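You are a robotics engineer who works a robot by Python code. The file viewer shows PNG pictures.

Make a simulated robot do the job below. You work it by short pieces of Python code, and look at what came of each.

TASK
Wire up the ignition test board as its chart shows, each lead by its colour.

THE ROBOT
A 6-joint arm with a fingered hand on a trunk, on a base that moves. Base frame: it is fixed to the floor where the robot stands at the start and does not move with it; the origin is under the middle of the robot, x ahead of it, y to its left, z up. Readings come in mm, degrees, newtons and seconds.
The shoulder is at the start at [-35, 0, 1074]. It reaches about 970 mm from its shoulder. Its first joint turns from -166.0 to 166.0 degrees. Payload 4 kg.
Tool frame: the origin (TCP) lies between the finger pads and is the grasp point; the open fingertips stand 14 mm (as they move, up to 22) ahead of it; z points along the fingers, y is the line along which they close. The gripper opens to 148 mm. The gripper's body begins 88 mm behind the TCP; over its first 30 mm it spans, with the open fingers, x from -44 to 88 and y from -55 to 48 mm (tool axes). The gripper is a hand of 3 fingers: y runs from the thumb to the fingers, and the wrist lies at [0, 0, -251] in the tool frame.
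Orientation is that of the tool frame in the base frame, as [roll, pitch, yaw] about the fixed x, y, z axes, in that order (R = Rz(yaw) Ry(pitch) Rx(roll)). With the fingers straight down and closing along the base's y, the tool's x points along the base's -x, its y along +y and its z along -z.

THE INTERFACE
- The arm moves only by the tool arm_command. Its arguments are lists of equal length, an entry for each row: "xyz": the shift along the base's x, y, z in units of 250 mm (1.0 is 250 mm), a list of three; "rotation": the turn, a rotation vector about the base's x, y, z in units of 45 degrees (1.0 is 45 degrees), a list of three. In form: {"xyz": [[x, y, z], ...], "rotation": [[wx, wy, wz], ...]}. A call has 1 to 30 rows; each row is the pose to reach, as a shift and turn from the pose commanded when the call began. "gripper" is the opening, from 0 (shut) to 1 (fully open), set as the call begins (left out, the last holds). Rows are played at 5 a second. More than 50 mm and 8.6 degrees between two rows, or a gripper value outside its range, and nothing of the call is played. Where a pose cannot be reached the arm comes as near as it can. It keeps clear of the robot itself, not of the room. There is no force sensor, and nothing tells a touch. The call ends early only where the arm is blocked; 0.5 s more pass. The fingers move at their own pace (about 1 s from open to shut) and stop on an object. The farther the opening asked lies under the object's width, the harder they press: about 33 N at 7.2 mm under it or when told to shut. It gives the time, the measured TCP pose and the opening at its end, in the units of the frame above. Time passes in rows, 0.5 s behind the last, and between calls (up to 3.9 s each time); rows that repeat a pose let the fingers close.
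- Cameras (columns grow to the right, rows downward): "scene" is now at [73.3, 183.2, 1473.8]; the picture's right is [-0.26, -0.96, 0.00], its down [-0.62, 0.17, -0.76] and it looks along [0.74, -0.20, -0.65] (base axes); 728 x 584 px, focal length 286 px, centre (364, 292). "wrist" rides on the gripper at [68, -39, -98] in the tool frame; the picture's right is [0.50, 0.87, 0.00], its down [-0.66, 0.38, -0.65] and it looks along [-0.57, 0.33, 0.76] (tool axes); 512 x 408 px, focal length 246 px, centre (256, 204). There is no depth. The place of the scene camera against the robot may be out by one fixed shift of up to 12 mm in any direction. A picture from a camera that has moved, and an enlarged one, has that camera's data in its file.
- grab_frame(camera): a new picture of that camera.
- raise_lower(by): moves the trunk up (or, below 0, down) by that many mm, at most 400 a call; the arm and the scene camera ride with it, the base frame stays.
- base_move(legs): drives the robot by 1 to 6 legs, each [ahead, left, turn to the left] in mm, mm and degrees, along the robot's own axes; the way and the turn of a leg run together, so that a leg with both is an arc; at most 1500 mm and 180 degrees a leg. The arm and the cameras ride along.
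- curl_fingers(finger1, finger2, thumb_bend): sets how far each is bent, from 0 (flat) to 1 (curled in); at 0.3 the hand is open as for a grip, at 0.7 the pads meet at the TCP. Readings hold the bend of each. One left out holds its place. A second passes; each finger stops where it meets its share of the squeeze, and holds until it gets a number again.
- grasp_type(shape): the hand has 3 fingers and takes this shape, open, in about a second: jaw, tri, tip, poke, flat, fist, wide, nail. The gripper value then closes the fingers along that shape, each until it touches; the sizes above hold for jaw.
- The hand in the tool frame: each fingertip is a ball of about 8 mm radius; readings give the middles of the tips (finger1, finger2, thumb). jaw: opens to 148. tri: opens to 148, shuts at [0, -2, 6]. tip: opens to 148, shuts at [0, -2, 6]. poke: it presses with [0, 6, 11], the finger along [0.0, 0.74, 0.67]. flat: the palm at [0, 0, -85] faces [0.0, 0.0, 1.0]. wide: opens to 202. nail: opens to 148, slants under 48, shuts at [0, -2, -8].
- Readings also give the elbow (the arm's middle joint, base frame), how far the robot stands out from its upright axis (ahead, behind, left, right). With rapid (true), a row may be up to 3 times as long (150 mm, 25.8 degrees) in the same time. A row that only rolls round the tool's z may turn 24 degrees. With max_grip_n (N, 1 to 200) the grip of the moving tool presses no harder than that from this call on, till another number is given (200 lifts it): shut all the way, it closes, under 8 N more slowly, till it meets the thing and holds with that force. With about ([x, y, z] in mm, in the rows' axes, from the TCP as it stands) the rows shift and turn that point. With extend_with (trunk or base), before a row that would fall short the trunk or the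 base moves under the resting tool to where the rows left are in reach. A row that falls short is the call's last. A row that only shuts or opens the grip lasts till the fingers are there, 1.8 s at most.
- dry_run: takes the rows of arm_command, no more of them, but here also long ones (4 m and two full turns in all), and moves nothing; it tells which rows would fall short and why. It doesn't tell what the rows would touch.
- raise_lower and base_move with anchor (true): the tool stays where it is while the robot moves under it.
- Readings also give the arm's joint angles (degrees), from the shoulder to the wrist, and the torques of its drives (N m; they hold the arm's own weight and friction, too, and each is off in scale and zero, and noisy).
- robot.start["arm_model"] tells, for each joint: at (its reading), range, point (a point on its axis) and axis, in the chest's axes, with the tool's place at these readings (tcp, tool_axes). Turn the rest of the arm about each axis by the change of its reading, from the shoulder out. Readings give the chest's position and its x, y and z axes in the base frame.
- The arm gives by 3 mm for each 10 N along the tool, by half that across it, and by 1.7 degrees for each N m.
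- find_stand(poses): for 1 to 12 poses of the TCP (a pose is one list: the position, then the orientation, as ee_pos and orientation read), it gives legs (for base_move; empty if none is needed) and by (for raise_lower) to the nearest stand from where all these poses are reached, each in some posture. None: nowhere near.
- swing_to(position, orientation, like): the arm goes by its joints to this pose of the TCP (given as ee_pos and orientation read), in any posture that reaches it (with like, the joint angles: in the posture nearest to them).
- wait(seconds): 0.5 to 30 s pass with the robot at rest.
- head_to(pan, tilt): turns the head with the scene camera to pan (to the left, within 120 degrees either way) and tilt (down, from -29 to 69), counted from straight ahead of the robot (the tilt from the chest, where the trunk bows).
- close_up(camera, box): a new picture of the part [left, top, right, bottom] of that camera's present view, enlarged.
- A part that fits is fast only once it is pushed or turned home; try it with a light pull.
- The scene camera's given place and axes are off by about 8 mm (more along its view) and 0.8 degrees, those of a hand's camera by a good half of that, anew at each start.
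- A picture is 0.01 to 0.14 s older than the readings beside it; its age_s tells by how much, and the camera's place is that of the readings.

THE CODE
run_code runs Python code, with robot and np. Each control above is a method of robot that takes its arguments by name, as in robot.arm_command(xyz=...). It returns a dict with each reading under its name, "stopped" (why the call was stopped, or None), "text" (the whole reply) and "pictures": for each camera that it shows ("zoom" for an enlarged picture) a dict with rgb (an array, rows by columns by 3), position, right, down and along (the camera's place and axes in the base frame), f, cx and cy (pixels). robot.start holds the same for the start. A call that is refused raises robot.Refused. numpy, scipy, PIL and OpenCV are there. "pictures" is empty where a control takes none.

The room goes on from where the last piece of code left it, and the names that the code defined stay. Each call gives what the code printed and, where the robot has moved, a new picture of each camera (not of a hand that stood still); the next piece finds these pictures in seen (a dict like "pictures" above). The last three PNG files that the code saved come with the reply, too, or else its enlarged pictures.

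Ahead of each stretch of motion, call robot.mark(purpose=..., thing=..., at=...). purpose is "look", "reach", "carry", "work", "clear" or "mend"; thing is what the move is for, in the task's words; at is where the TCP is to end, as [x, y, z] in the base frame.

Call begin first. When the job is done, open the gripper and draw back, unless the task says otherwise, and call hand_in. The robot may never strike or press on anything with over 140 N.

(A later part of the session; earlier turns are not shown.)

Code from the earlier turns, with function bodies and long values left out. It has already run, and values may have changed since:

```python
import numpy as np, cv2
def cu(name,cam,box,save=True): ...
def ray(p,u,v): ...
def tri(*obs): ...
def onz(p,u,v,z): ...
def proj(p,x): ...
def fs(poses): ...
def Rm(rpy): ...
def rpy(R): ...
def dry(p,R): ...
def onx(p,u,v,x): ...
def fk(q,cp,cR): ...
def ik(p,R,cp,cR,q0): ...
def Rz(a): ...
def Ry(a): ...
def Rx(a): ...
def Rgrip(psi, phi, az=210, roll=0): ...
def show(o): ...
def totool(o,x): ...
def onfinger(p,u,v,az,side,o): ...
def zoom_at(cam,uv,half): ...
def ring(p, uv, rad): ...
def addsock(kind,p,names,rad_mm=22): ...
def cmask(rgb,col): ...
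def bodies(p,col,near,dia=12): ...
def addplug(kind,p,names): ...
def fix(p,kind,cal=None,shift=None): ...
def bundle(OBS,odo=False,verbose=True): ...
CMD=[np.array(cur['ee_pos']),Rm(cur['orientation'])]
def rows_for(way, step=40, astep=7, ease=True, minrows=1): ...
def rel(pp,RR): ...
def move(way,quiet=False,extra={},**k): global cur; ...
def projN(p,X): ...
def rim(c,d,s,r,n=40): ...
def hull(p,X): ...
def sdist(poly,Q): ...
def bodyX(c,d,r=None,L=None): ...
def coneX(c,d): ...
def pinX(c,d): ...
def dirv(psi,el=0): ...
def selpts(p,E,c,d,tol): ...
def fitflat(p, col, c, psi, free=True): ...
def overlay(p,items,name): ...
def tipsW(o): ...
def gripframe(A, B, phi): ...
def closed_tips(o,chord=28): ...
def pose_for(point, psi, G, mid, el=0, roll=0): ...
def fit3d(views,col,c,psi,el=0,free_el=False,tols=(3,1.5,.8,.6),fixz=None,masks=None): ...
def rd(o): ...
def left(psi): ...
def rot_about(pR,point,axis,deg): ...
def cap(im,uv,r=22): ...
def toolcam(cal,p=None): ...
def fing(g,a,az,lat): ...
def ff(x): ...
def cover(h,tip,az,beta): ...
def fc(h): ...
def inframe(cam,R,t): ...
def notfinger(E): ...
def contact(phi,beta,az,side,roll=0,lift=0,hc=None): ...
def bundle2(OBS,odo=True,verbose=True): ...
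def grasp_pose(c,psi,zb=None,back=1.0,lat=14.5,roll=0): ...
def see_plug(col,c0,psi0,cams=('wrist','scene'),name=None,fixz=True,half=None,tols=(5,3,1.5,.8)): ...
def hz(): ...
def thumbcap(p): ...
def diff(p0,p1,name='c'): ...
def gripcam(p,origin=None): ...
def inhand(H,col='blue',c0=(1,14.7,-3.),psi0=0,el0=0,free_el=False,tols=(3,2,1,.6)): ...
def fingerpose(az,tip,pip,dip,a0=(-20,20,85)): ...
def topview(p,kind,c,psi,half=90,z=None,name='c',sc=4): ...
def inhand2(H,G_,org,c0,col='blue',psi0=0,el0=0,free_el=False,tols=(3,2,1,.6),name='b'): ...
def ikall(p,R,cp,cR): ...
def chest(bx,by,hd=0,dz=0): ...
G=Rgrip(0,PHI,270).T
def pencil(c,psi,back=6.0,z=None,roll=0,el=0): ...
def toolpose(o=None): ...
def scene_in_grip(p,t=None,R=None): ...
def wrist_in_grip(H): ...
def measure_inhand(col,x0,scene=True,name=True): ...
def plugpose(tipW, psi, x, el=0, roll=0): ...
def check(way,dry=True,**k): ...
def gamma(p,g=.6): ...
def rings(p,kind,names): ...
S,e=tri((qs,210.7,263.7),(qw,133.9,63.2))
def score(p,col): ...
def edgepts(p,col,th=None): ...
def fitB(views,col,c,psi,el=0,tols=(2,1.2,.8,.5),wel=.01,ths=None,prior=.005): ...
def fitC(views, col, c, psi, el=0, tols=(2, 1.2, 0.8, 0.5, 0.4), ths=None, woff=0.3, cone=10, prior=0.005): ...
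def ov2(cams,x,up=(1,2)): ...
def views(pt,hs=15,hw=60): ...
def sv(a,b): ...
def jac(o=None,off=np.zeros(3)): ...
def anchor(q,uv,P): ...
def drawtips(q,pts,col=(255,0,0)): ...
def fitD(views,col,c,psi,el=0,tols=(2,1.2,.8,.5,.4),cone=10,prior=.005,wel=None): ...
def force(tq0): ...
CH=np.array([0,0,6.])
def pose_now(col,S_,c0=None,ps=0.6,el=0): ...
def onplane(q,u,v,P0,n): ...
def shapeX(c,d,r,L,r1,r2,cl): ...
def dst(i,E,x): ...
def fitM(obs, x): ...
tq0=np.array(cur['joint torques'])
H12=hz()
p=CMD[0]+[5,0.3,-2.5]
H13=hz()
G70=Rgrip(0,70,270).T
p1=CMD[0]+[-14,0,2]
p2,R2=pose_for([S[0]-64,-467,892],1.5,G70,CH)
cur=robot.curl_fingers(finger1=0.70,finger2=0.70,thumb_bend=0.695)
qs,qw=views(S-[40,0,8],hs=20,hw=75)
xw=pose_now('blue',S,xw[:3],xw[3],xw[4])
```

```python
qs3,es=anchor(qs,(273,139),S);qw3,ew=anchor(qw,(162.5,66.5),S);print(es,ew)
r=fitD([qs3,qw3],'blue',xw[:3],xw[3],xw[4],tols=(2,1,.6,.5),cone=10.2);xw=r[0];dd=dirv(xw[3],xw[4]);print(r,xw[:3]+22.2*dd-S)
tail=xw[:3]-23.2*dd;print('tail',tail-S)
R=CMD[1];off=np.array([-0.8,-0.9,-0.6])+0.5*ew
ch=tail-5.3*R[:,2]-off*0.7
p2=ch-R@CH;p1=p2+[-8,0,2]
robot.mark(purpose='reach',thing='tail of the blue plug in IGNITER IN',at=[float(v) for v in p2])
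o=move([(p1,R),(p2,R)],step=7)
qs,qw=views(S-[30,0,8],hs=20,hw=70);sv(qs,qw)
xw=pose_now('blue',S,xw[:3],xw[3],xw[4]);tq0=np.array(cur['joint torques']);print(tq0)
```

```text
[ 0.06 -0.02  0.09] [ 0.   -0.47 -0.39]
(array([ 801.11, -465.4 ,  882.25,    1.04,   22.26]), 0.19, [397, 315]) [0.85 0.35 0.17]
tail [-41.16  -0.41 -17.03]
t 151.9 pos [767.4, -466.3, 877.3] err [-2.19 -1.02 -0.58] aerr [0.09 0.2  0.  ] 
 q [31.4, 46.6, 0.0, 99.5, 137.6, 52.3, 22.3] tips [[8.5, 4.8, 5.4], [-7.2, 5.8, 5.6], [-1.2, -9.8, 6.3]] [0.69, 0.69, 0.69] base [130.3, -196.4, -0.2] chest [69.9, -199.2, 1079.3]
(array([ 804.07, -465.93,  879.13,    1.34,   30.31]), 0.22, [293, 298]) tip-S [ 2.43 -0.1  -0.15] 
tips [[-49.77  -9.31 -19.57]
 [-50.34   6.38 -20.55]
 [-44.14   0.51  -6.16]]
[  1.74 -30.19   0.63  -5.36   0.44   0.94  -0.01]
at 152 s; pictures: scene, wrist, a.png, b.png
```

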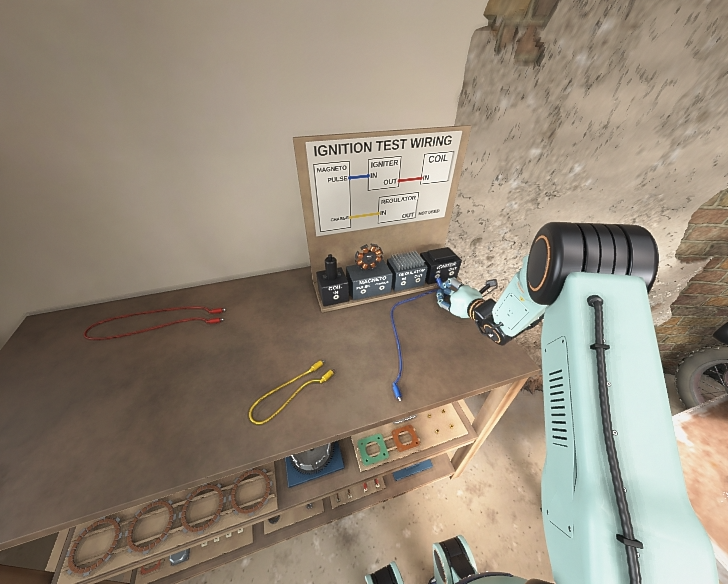

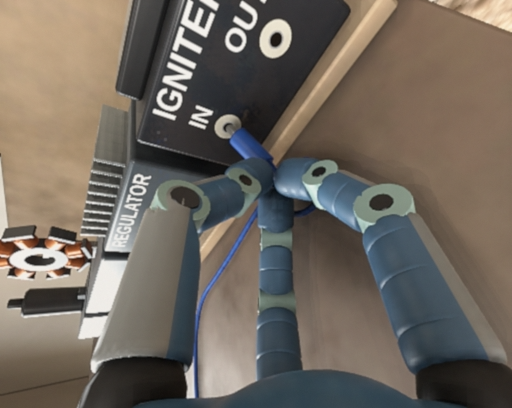

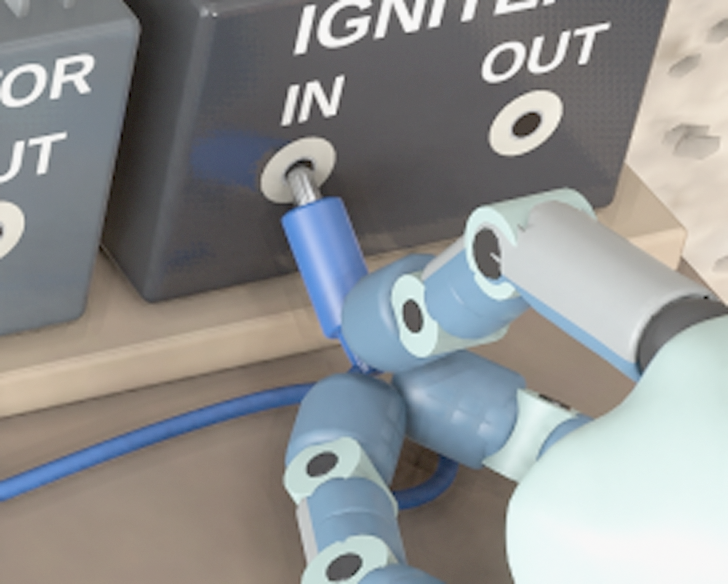

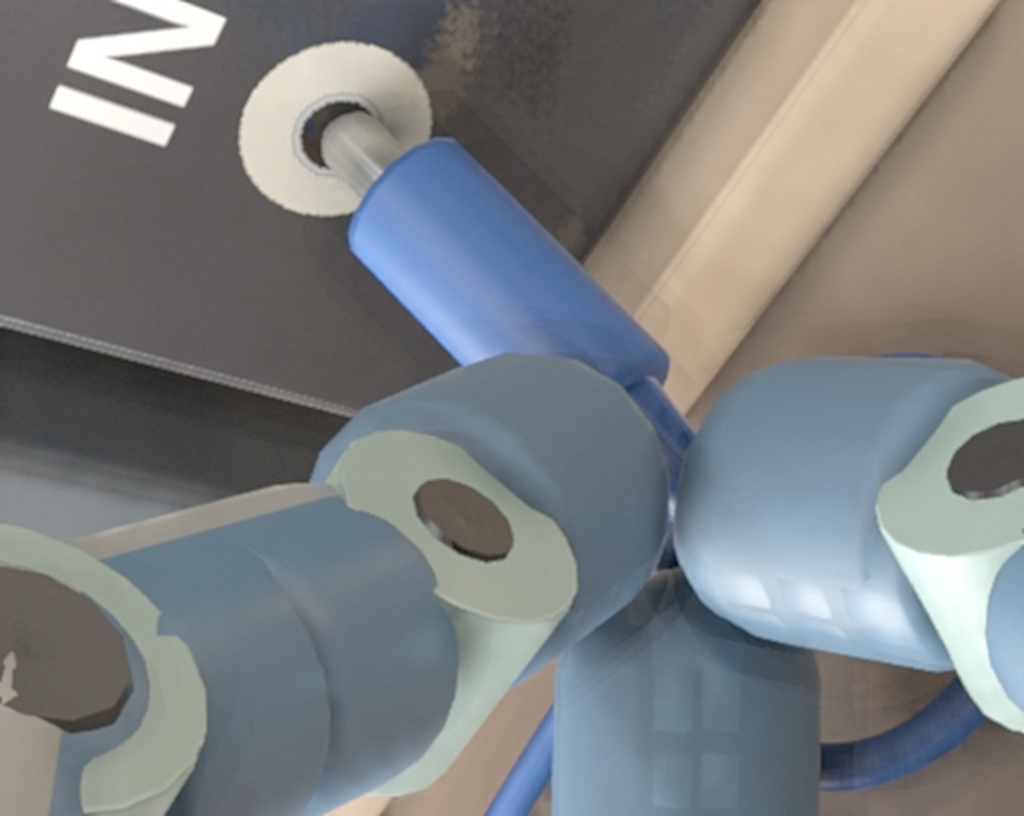

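```python
robot.mark(purpose='mend',thing='blue plug in IGNITER IN: take its neck',at=[778.,-466.,878.])
cur=robot.curl_fingers(finger1=0.652,finger2=0.652,thumb_bend=0.625);rd(cur)
qs,qw=views(S-[30,0,12],hs=20,hw=70);sv(qs,qw)
xw=pose_now('blue',S,xw[:3],xw[3],xw[4])
```

```text
152.8 [0.65, 0.65, 0.63] [[15.6, 8.9, 6.3], [-14.2, 8.3, 6.6], [0.4, -23.1, 6.4]]
(array([ 804.96, -463.38,  878.1 ,   -0.49,   44.56]), 0.25, [359, 144]) tip-S [-0.03  1.86  3.19] 
tips [[-47.64 -15.54 -23.31]
 [-47.93  14.26 -22.85]
 [-36.95  -0.05   6.71]]
at 153 s; pictures: scene, wrist, a.png, b.png
```

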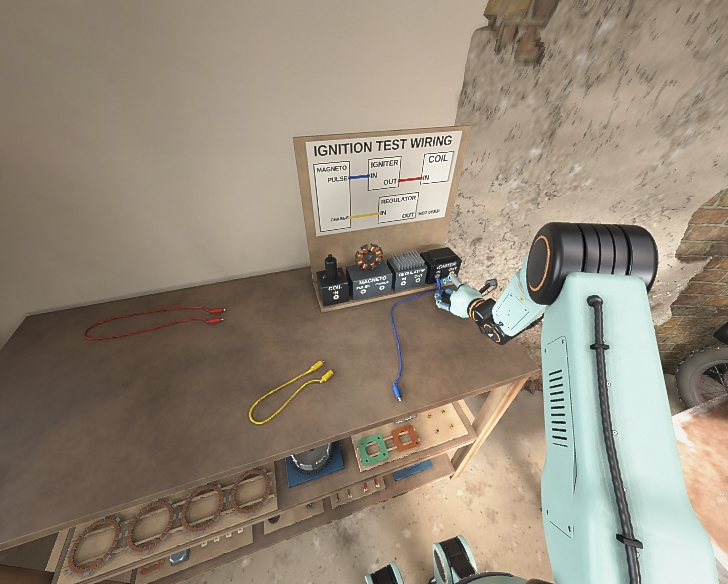

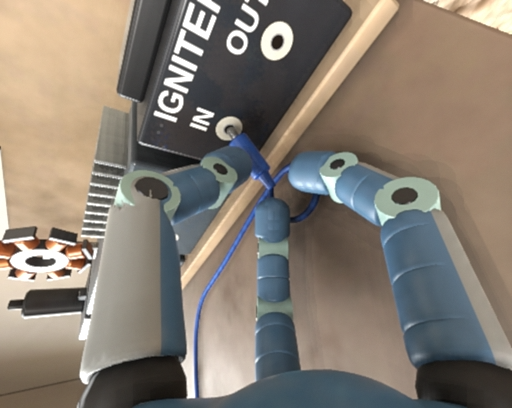

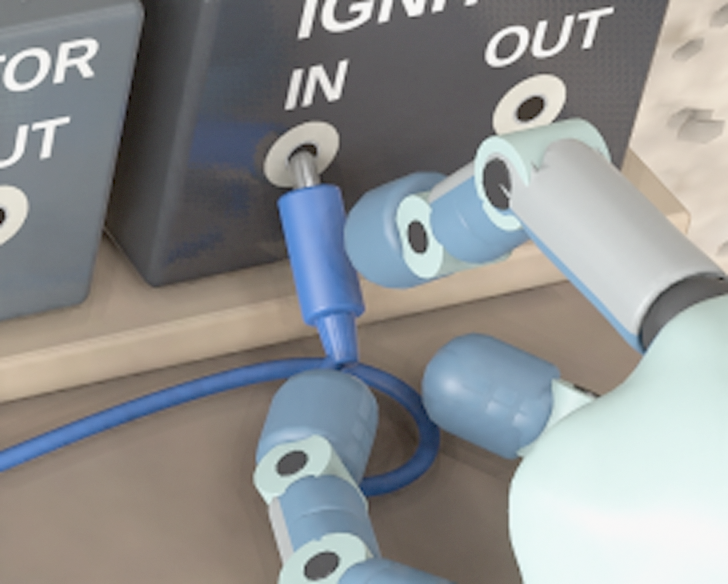

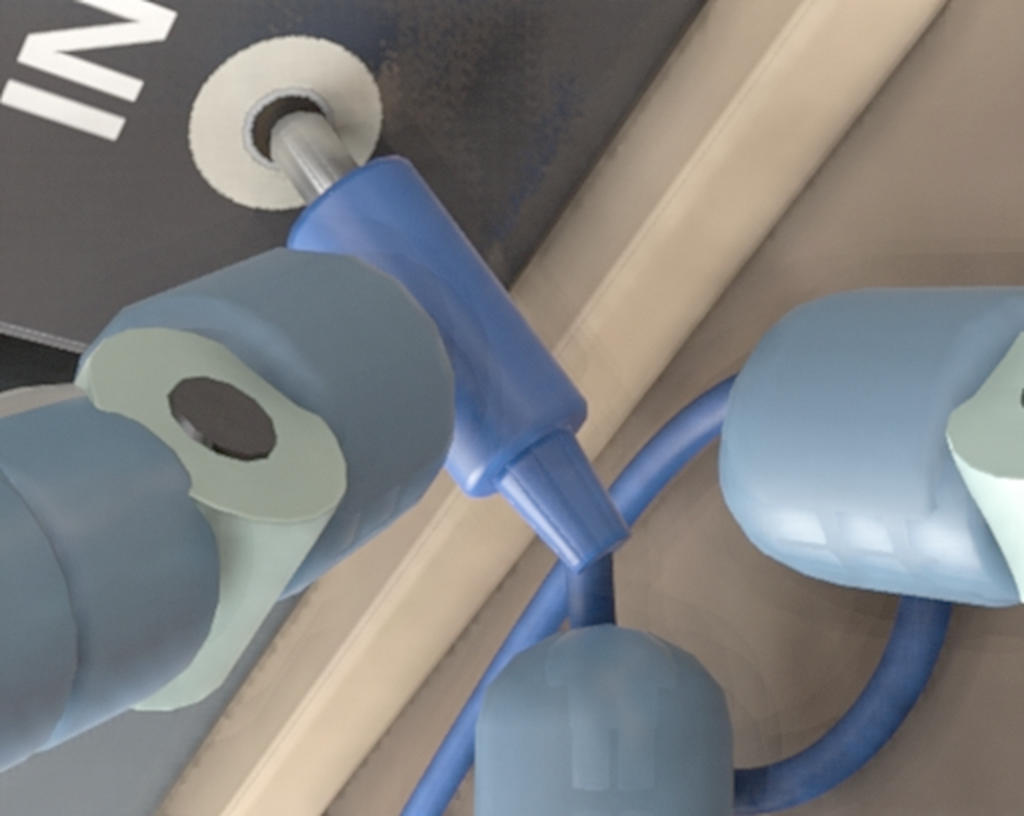

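```python
qs3,es=anchor(qs,(302,153),S);qw3,ew=anchor(qw,(143,63),S);print(es,ew)
r=fitM([(qs3,13,309,199),(qs3,-23.2,341,360),(qw3,12.6,173.5,102.5),(qw3,-12.6,264,225),(qw3,-23.2,301.5,276)],xw);print(r)
r=fitD([qs3,qw3],'blue',r[0][:3],r[0][3],r[0][4],tols=(1.5,1,.6,.5),cone=10.2);xw=r[0];dd=dirv(xw[3],xw[4]);print(r,xw[:3]+22.2*dd-S,xw[:3]-23.2*dd-S)
ov2([qs3,qw3],xw)
print(tipsW(cur)+ew-S, CMD[0]+CMD[1]@np.array(cur['fingertips'][:2]).mean(0)-S)
```

```text
[-0.19  0.08 -0.26] [-0.55  0.19 -0.87]
(array([ 802.97, -462.26,  878.77,   -9.81,   30.26]), array([-0.2, -0.9,  0.2,  0.8,  0.5,  0.2, -0.2, -0.2, -0.2, -0. ]))
(array([ 802.75, -462.11,  879.02,   -8.61,   30.93]), 0.21, [374, 384]) [ 0.77  0.42 -0.05] [-37.73   6.25 -23.39]
[[-48.19 -15.35 -24.18]
 [-48.48  14.45 -23.72]
 [-37.5    0.14   5.84]] [-48.08  -0.51 -22.89]
at 153 s; pictures: a.png, b.png
```

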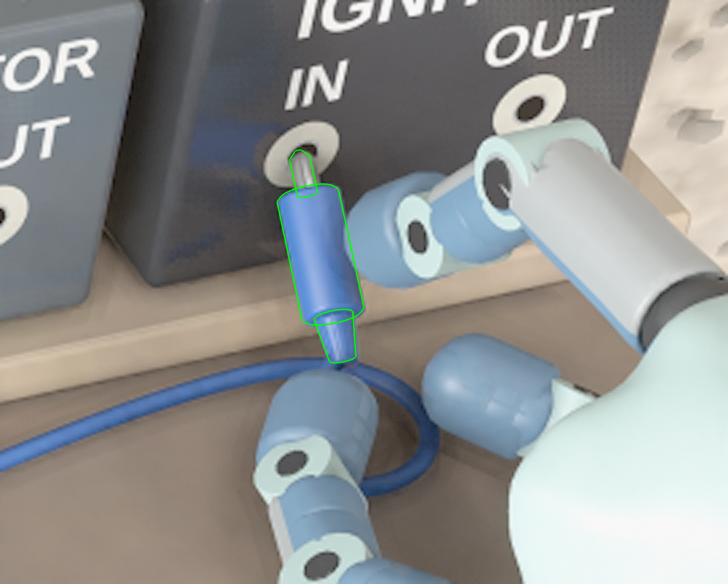

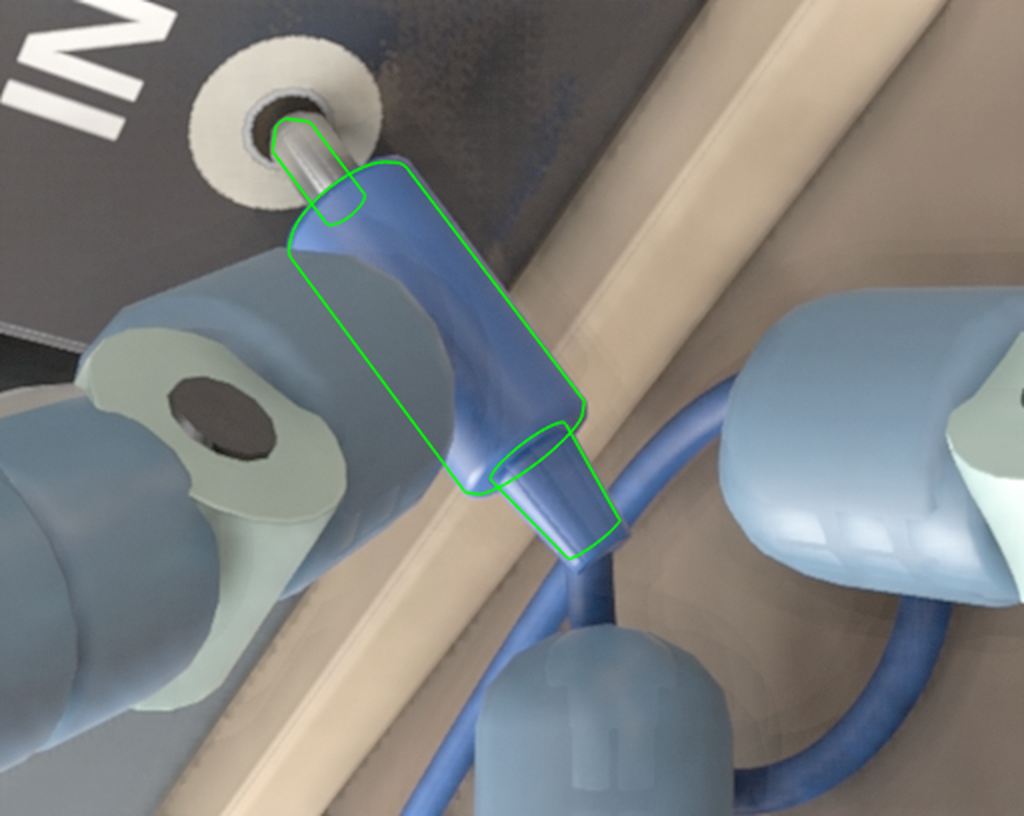

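```python
NK=np.array([0,5,6.])
p,R=pose_for([788.5,-459.9,869.3],0,G70,NK);print(p-CMD[0])
p1=CMD[0]+[5,6,3.5]
robot.mark(purpose='mend',thing='blue plug in IGNITER IN: take its neck',at=[float(v) for v in p])
o=move([(p1,R),(p,R)],step=6)
qs,qw=views(S-[25,0,12],hs=20,hw=70);sv(qs,qw)
xw=pose_now('blue',S,xw[:3],xw[3],xw[4]);dd=dirv(xw[3],xw[4]);t,R_=toolpose();print('NK-neck',t+R_@NK-(xw[:3]-18*dd))
```

```text
[14.98  5.38 -1.83]
t 154.3 pos [783.5, -460.9, 874.4] err [-1.07 -1.   -1.65] aerr [0.1 0.3 0.3] 
 q [29.6, 47.2, 0.0, 97.8, 140.4, 50.2, 21.9] tips [[15.6, 8.9, 6.3], [-17.5, 12.1, 7.0], [0.4, -23.1, 6.4]] [0.65, 0.63, 0.63] base [130.3, -196.4, -0.2] chest [69.8, -199.1, 1079.3]
(array([ 801.34, -460.44,  878.45,  -17.99,   38.42]), 0.28, [61, 300]) tip-S [-2.92 -0.43  1.76] 
tips [[-34.4  -11.08 -26.65]
 [-35.03  22.02 -29.83]
 [-23.29   4.12   3.36]]
NK-neck [-0.54 -4.78  0.36]
at 154 s; pictures: scene, wrist, a.png, b.png
```

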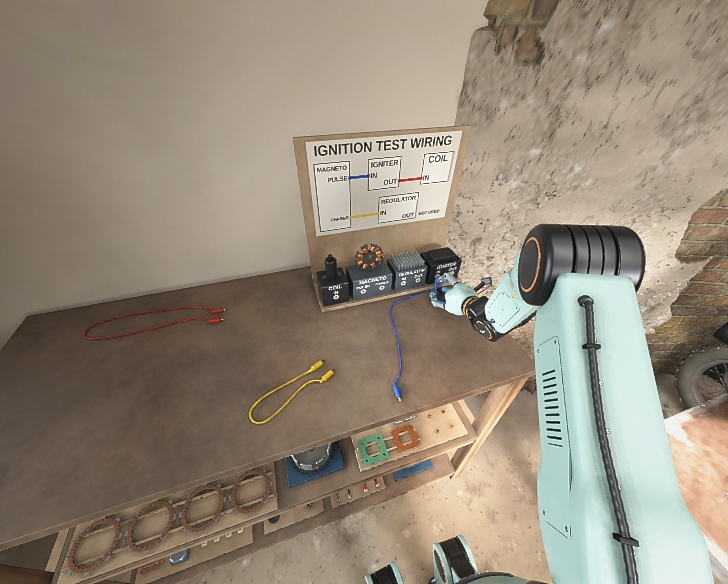

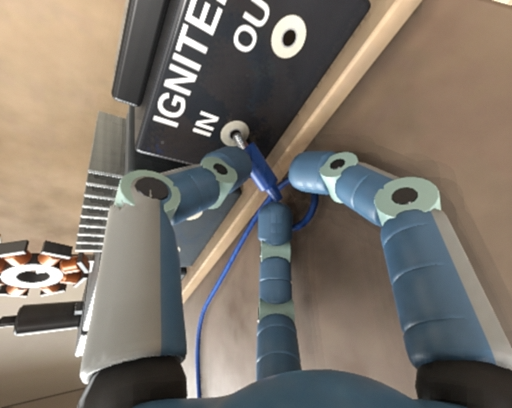

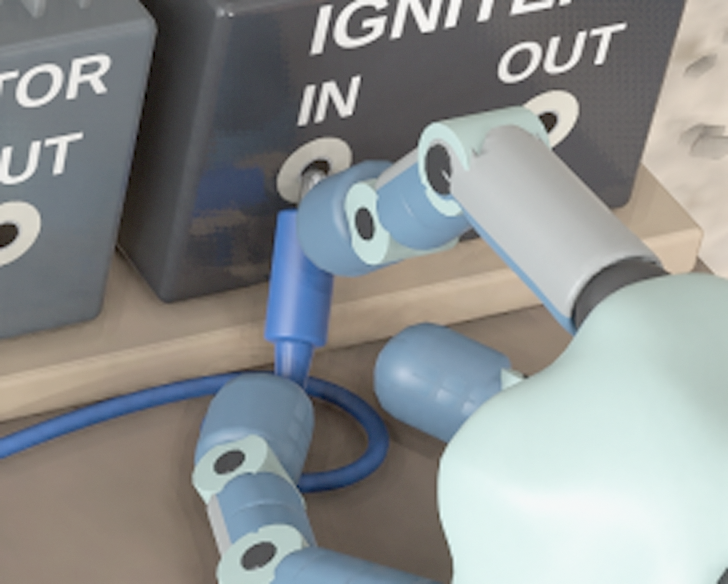

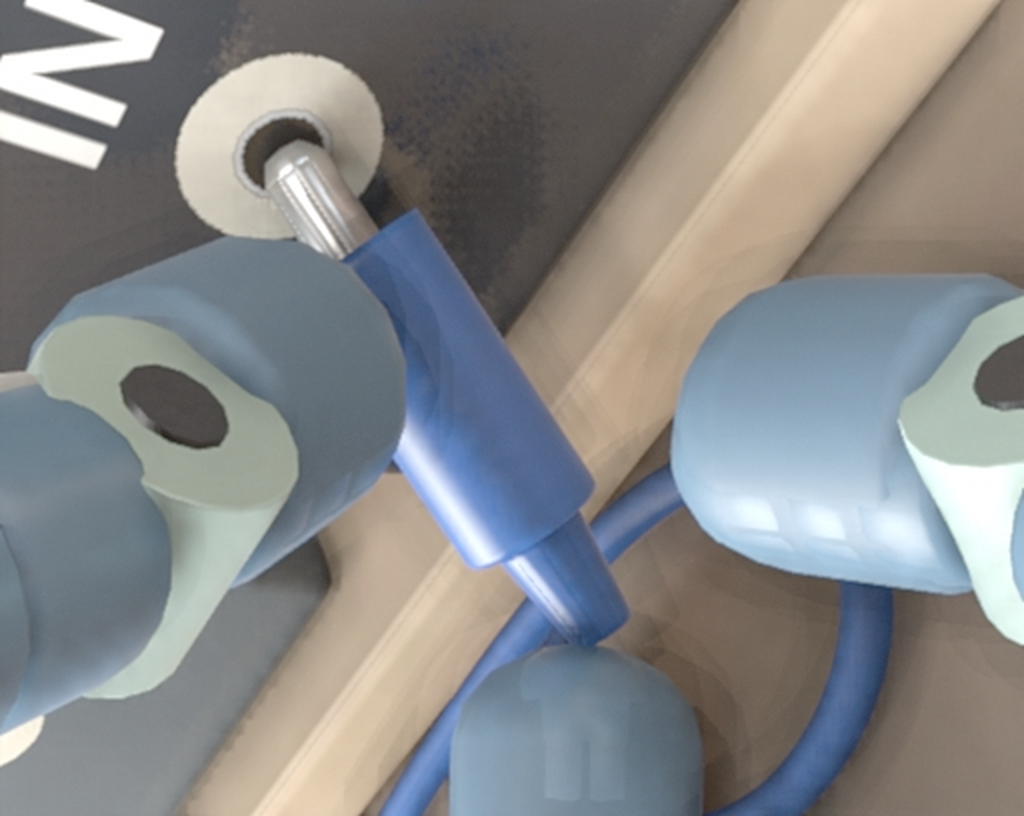

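```python
G55=G
p1=CMD[0]+[-2,0,9];p2,R2=pose_for([762,-460,890],0,G55,NK)
robot.mark(purpose='mend',thing='blue lead: take the finger off its cord',at=[float(v) for v in p2])
o=move([(p1,CMD[1]),(p2,R2)],step=10,astep=6)
qs,qw=views(S-[30,0,18],hs=20,hw=90);sv(qs,qw)
try: xw=pose_now('blue',S,xw[:3],xw[3],xw[4])
except Exception as e: print(e)
```

```text
t 155.9 pos [759.2, -461.7, 897.0] err [-0.75 -1.7  -0.54] aerr [ 0.2 -0.1 -0.1] 
 q [29.9, 38.1, 0.0, 99.0, 122.2, 32.2, 39.7] tips [[15.6, 8.9, 6.3], [-14.6, 7.2, 7.2], [0.4, -23.1, 6.4]] [0.65, 0.66, 0.63] base [130.3, -196.5, -0.2] chest [70.1, -199.3, 1079.3]
(array([ 803.62, -460.33,  885.69,  -18.05,   34.8 ]), 0.31, [141, 90]) tip-S [ 0.15 -0.59  7.87] 
tips [[-61.56 -11.88  -4.44]
 [-59.79  18.31  -3.46]
 [-43.14   3.2   21.8 ]]
at 157 s; pictures: scene, wrist, a.png, b.png
```

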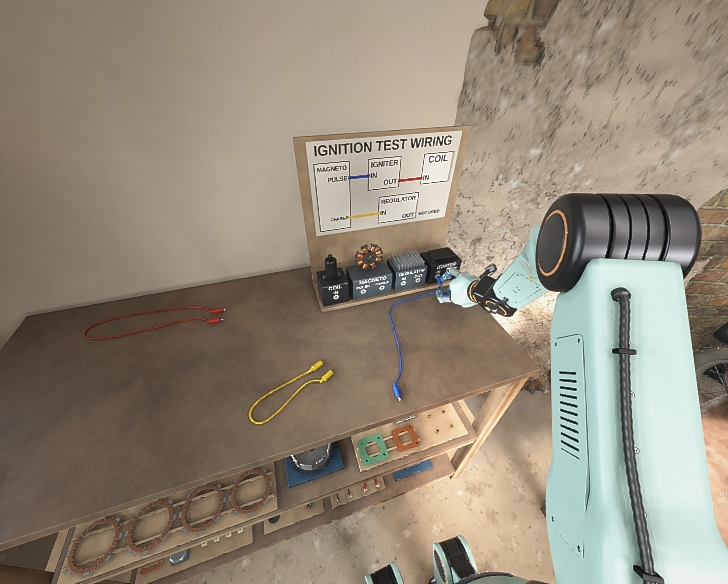

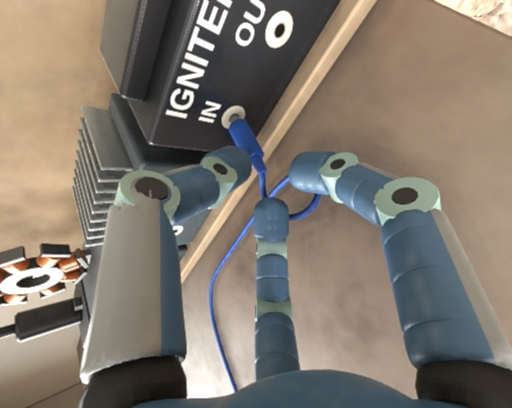

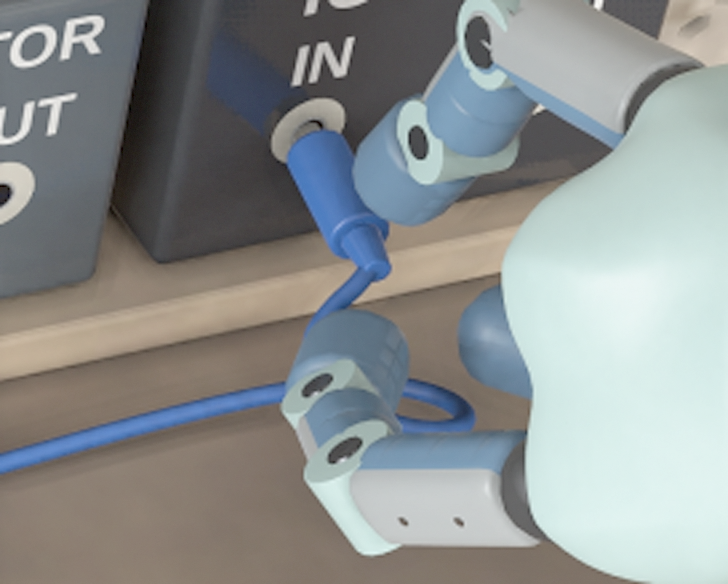

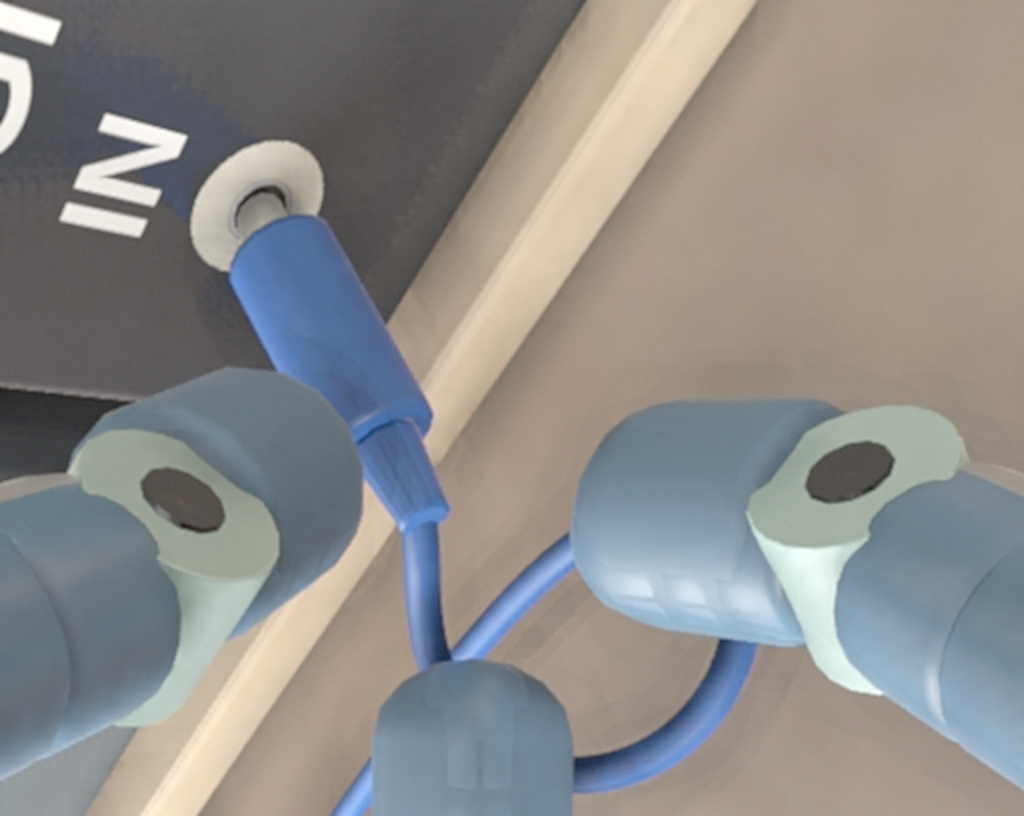

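```python
qs3,es=anchor(qs,(308,130),S);qw3,ew=anchor(qw,(129,103),S);print(es,ew)
r=fitM([(qs3,-13,360,236),(qs3,-23.2,376,270),(qw3,12.6,140,127),(qw3,-12.6,194,210),(qw3,-23.2,212,260)],np.r_[S-[20,0,0],-10,0]);print(r)
r=fitD([qs3,qw3],'blue',r[0][:3],r[0][3],r[0][4],tols=(1.5,1,.6,.5),cone=10.2);xw=r[0];dd=dirv(xw[3],xw[4]);print(r,xw[:3]+22.2*dd-S,xw[:3]-23.2*dd-S)
ov2([qs3,qw3],xw)
print(tipsW(cur)+ew-S)
def cordpt(us,curve_w):
    best=None
    for i in range(len(curve_w)-1):
        for k in np.linspace(0,1,20):
            uv=np.array(curve_w[i])*(1-k)+np.array(curve_w[i+1])*k;X,e=tri((qs3,*us),(qw3,*(uv/2)))
            if best is None or e[0]<best[1]: best=(X-S,e[0])
    return best
cw_=[(421,530),(422,600),(435,660),(480,750),(575,775),(680,745),(738,645)]
for us in ((360,283),(335,305),(315,322)): print(cordpt(us,cw_))
```

```text
[-0.22 -0.04 -0.21] [-0.94  0.21 -0.94]
(array([ 802.1 , -462.18,  889.47,   -9.04,    2.37]), array([-0.1,  0.1,  0.2,  0.3,  0.2, -0.4, -0.8,  1.1,  0.2, -0.9]))
(array([ 801.48, -461.5 ,  889.83,   -8.56,    2.02]), 0.18, [292, 290]) [2.61 0.58 0.13] [-42.25   7.33  -1.47]
[[-62.49 -11.67  -5.38]
 [-60.73  18.52  -4.4 ]
 [-44.08   3.4   20.86]]
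(array([-42.09,  10.49,  -3.68]), 0.0)
(array([-43.27,  15.9 ,  -7.01]), 0.0)
(array([-43.67,  19.82, -10.12]), 0.0)
at 157 s; pictures: a.png, b.png
```

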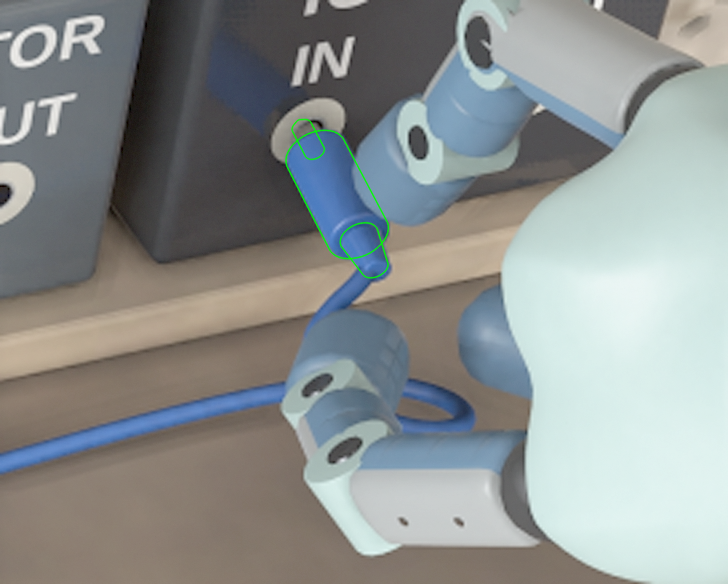

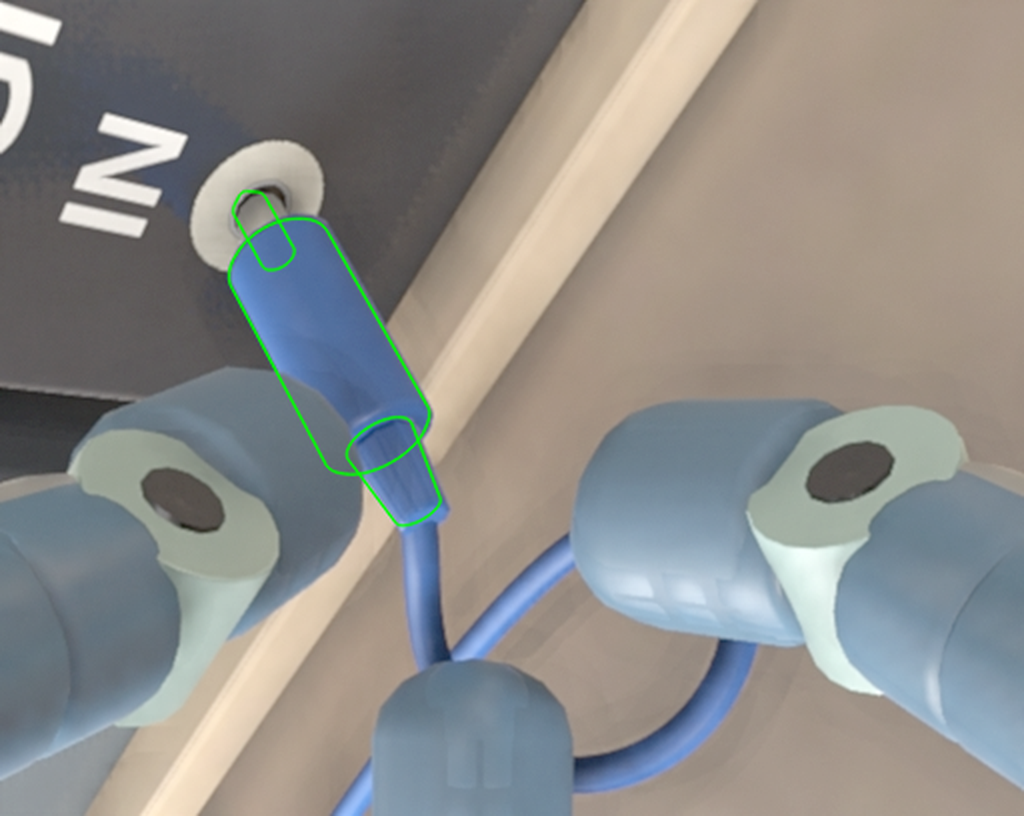

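```python
tail=xw[:3]-23.2*dd
def Rpock(psi,phi,spin): return Rgrip(psi,phi,270)@Rz(spin)
Rp=Rpock(-2,65,40)
for nm,v in (('f1',[8,4.6,0]),('f2',[-8,4.6,0]),('th',[0,-9.2,0]),('groove',[0,1,0]),('cam',[68,-39,-104])): print(nm,Rp@v)
for nm,v in (('f1 PIP',[38,22,-49]),('palm corner',[44,48,-94]),('palm corner2',[60,35,-100])): print(nm,(Rp@v)[2]+41)
ch=tail-5.3*Rp[:,2]+np.array([0.7,1.0,1.0])
pc=ch-Rp@CH
qq=check([(pc+[-5,0,0],Rp)],step=8,astep=12)
```

```text
f1 [-3.77 -3.04 -7.85]
f2 [1.   9.06 1.47]
th [ 2.77 -6.01  6.39]
groove [-0.3   0.65 -0.69]
cam [-102.73  -73.62   31.41]
f1 PIP 24.296900046322573
palm corner 21.768268183849543
palm corner2 24.00849966937386
7 rows; first 7 : every row is in reach
q min [ 29.  38.  99. 124.  33.  42.   0.] max [ 30.  41. 103. 140.  44.  63.   0.] end [ 29.  41. 103. 140.  44.  63.   0.] maxstep 4.290259430111014
at 157 s; pictures: scene, wrist
```

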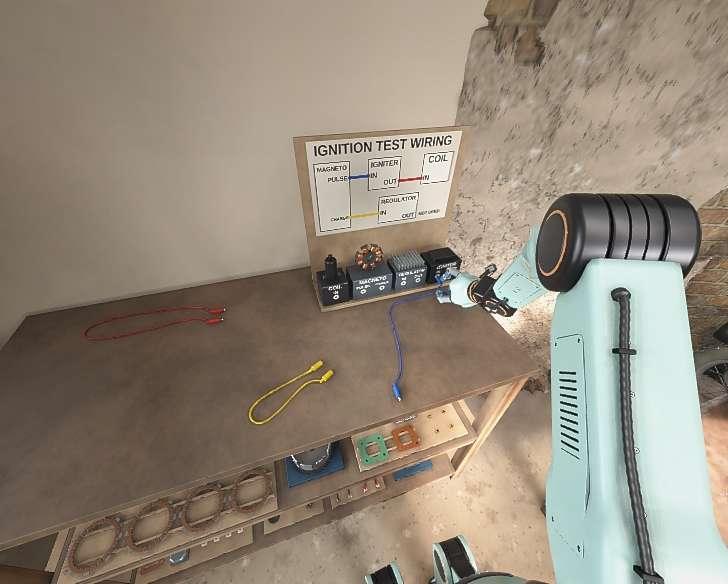

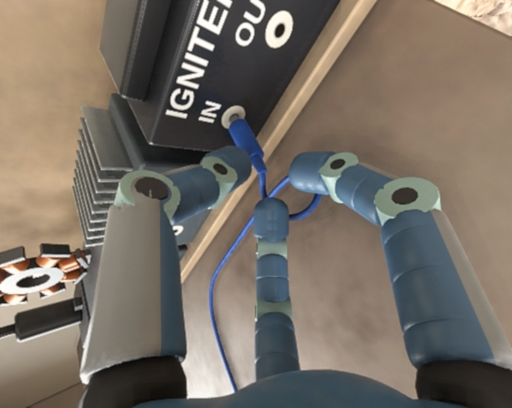

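```python
robot.mark(purpose='reach',thing='tail of the blue plug in IGNITER IN',at=[float(v) for v in pc])
cur=robot.curl_fingers(finger1=0.70,finger2=0.70,thumb_bend=0.698);rd(cur)
o=move([(pc+[-4.5,0,0],Rp)],step=8,astep=8)
qs,qw=views(S-[30,-4,0],hs=20,hw=70);sv(qs,qw)
xw=pose_now('blue',S,xw[:3],xw[3],xw[4]);dd=dirv(xw[3],xw[4]);t,R_=toolpose();print('tail in tool',R_.T@(xw[:3]-23.2*dd-t),'pocket-tail',tipsW(cur).mean(0)+5.3*R_[:,2]-(xw[:3]-23.2*dd));tq0=np.array(cur['joint torques'])
```

```text
158.0 [0.7, 0.69, 0.69] [[6.4, 4.0, 6.3], [-7.7, 4.2, 7.0], [0.2, -10.0, 5.6]]
t 159.8 pos [763.9, -456.6, 894.9] err [-0.62  0.09  0.11] aerr [ 0.03 -0.12  0.05] 
 q [29.3, 41.1, 0.0, 102.8, 140.4, 44.2, 63.3] tips [[6.4, 4.0, 6.3], [-8.0, 4.2, 6.2], [0.2, -10.0, 5.6]] [0.7, 0.69, 0.69] base [130.3, -196.4, -0.2] chest [70.0, -199.2, 1079.3]
(array([ 803.41, -461.08,  891.27,   -9.18,    2.2 ]), 0.18, [204, 211]) tip-S [4.51 0.76 1.64] 
tips [[-54.29   6.36  -4.75]
 [-50.17  17.39   3.56]
 [-48.88   1.92   8.89]]
tail in tool [-1.7  -2.36 17.  ] pocket-tail [-6.03  0.4   0.44]
at 160 s; pictures: scene, wrist, a.png, b.png
```

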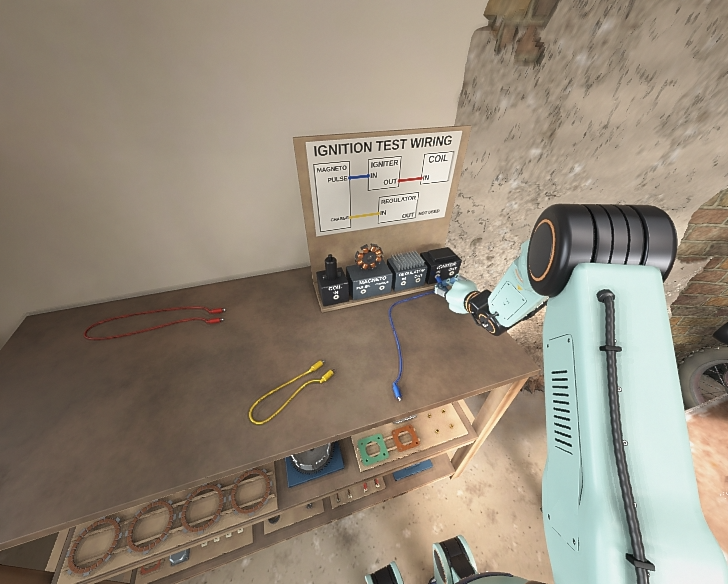

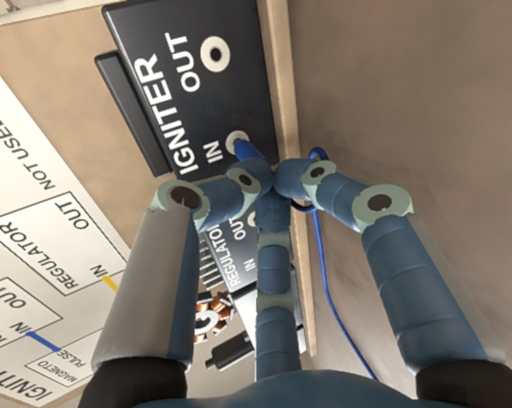

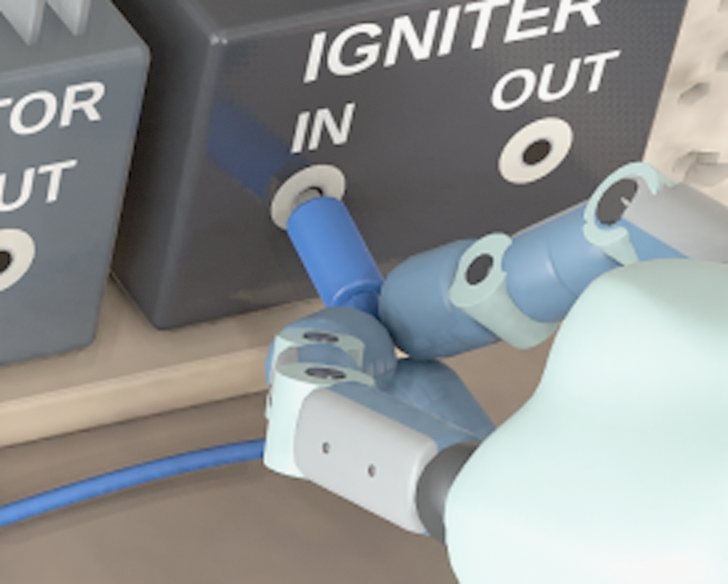

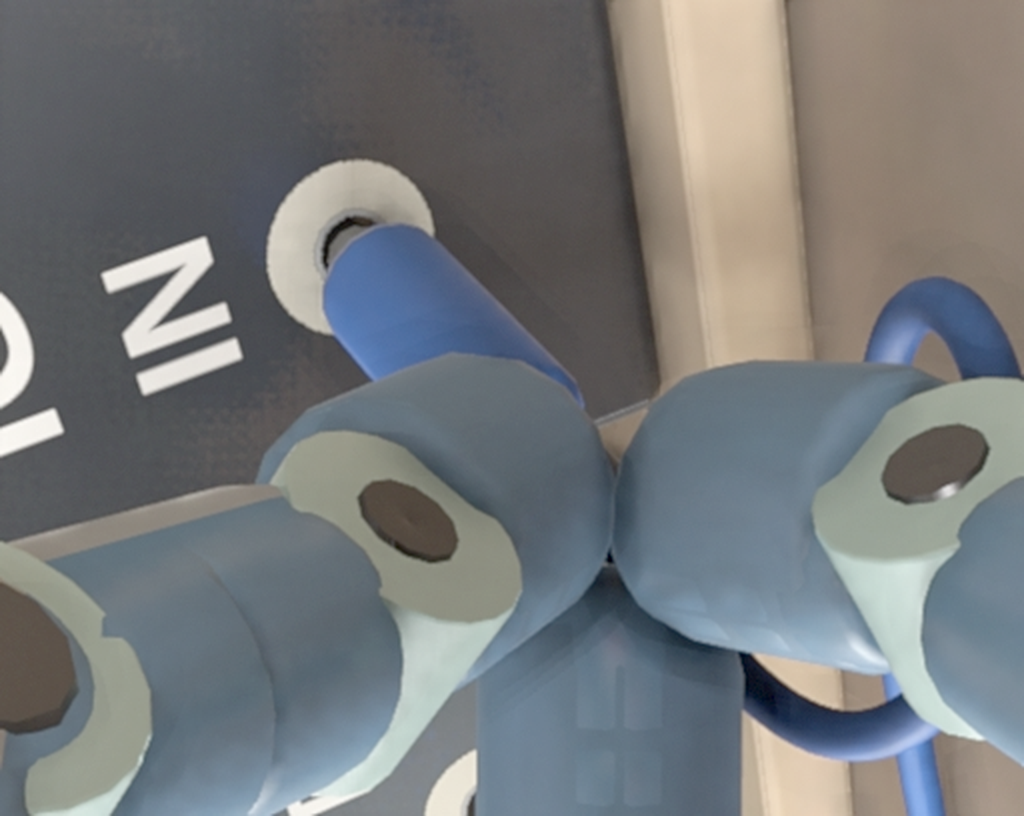

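```python
R=CMD[1];p1=CMD[0]+[6.5,-0.5,0];p2=p1+[2,-7.3,0];p3=p2+[3,0,0]
robot.mark(purpose='work',thing='push blue plug home in IGNITER IN',at=[float(v) for v in p3])
H14=hz()
o=move([(p1,R),(p2,R),(p3,R)],step=4)
print('F',force(tq0))
qs,qw=views(S-[25,0,0],hs=20,hw=70);sv(qs,qw)
xw=pose_now('blue',S,S-[18,0,0],0,0)
```

```text
t 161.5 pos [771.9, -464.1, 895.1] err [-4.12  0.39  0.31] aerr [ 0.05  0.22 -0.02] 
 q [29.6, 42.0, 0.0, 100.2, 138.8, 42.8, 65.1] tips [[7.1, 3.0, 6.4], [-8.0, 3.0, 5.9], [0.0, -10.0, 6.6]] [0.7, 0.7, 0.69] base [130.2, -196.4, -0.2] chest [69.0, -199.8, 1078.4]
F [6.1 0.2 2.6]
(array([ 802.1 , -464.59,  890.6 ,    0.3 ,    3.23]), 0.18, [193, 128]) tip-S [3.46 0.91 1.36] 
tips [[-46.16  -2.32  -4.32]
 [-42.08   9.1    4.68]
 [-39.9   -5.47   8.73]]
at 161 s; pictures: scene, wrist, a.png, b.png
```

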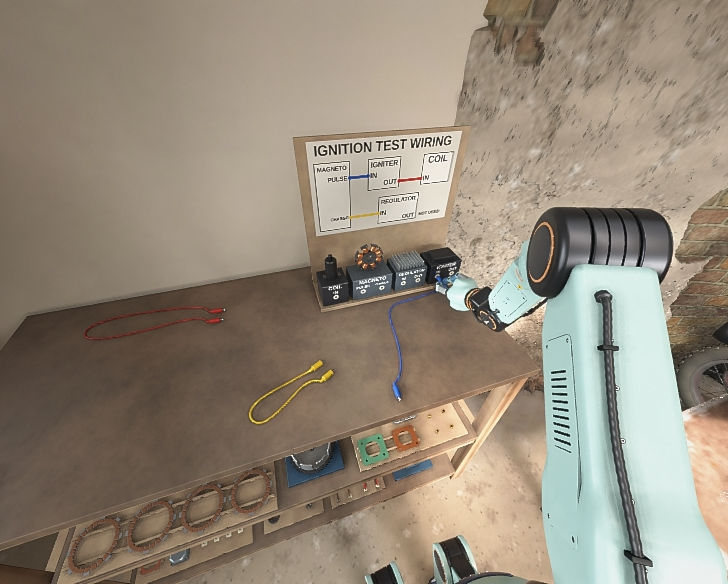

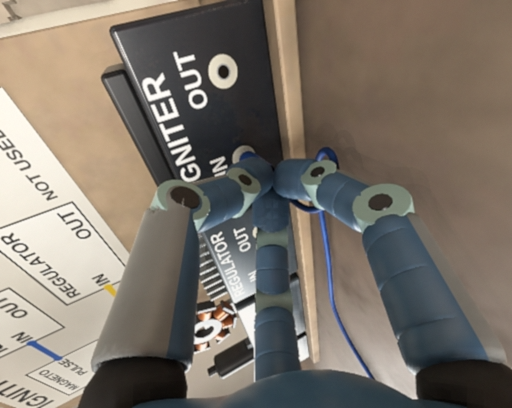

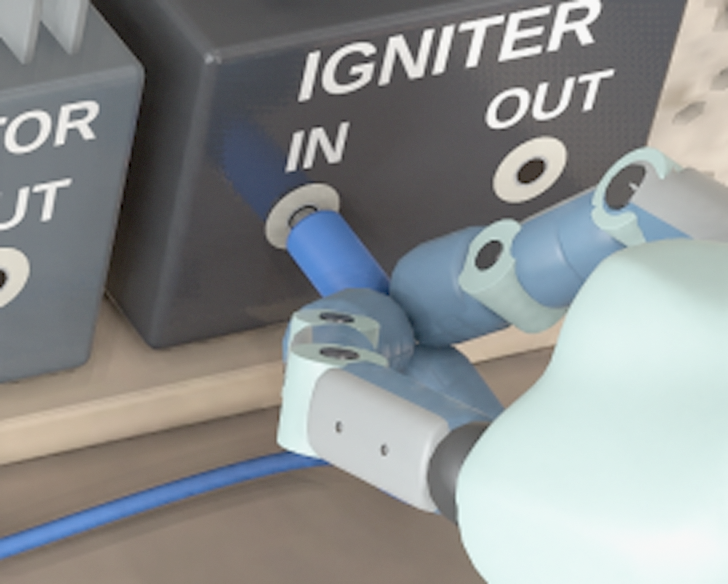

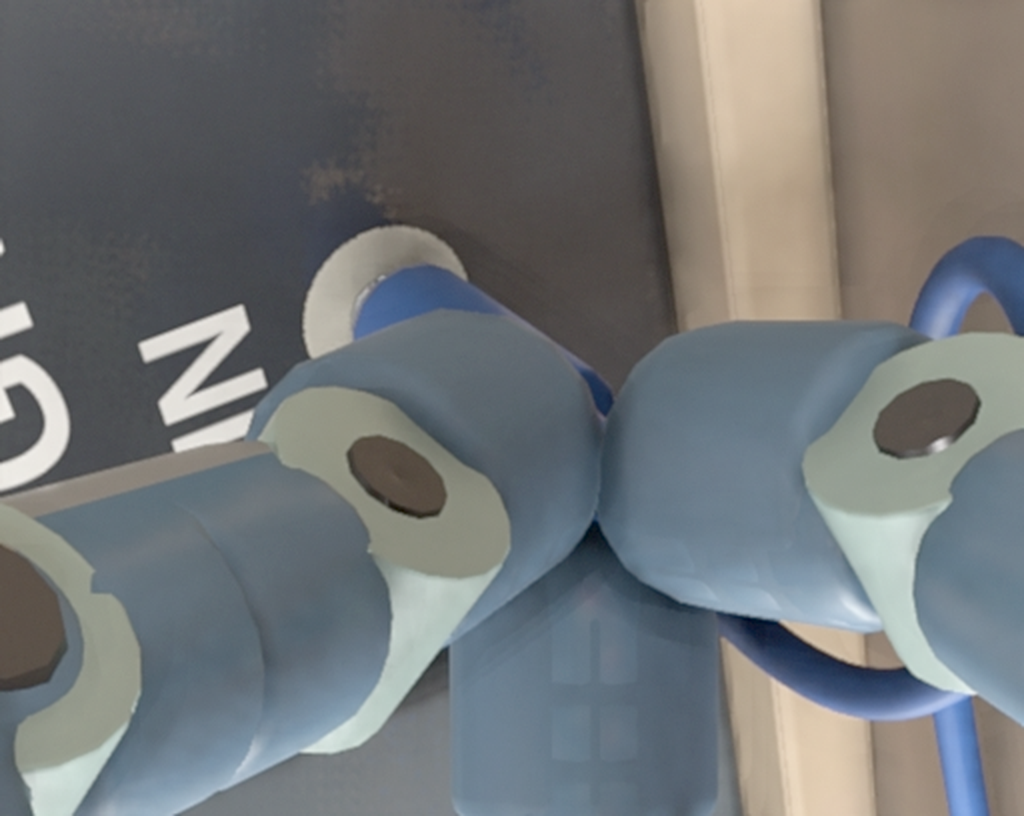

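```python
p=CMD[0]+[5,0,0.8]
robot.mark(purpose='work',thing='push blue plug home in IGNITER IN',at=[float(v) for v in p])
o=move([(p,CMD[1])],step=3)
print('F',force(tq0))
qs,qw=views(S-[25,0,0],hs=20,hw=70);sv(qs,qw)
xw=pose_now('blue',S,S-[16,0,0],0,0)
```

```text
t 162.4 pos [778.4, -463.6, 896.8] err [-2.62  0.89  1.21] aerr [-0.13  0.03  0.01] 
 q [29.4, 42.3, 0.0, 99.1, 138.5, 42.2, 65.7] tips [[9.5, 5.7, 4.1], [-5.2, 4.9, 4.1], [0.3, -9.3, 6.6]] [0.69, 0.71, 0.69] base [130.3, -196.4, -0.2] chest [69.2, -199.8, 1078.4]
F [ 6.  -0.1  1.3]
(array([ 806.18, -465.27,  890.26,    0.37,    1.07]), 0.22, [187, 94]) tip-S [7.57 0.26 0.19] 
tips [[-43.25  -1.83  -4.9 ]
 [-38.62   8.78   4.19]
 [-33.71  -4.72   9.82]]
at 163 s; pictures: scene, wrist, a.png, b.png
```

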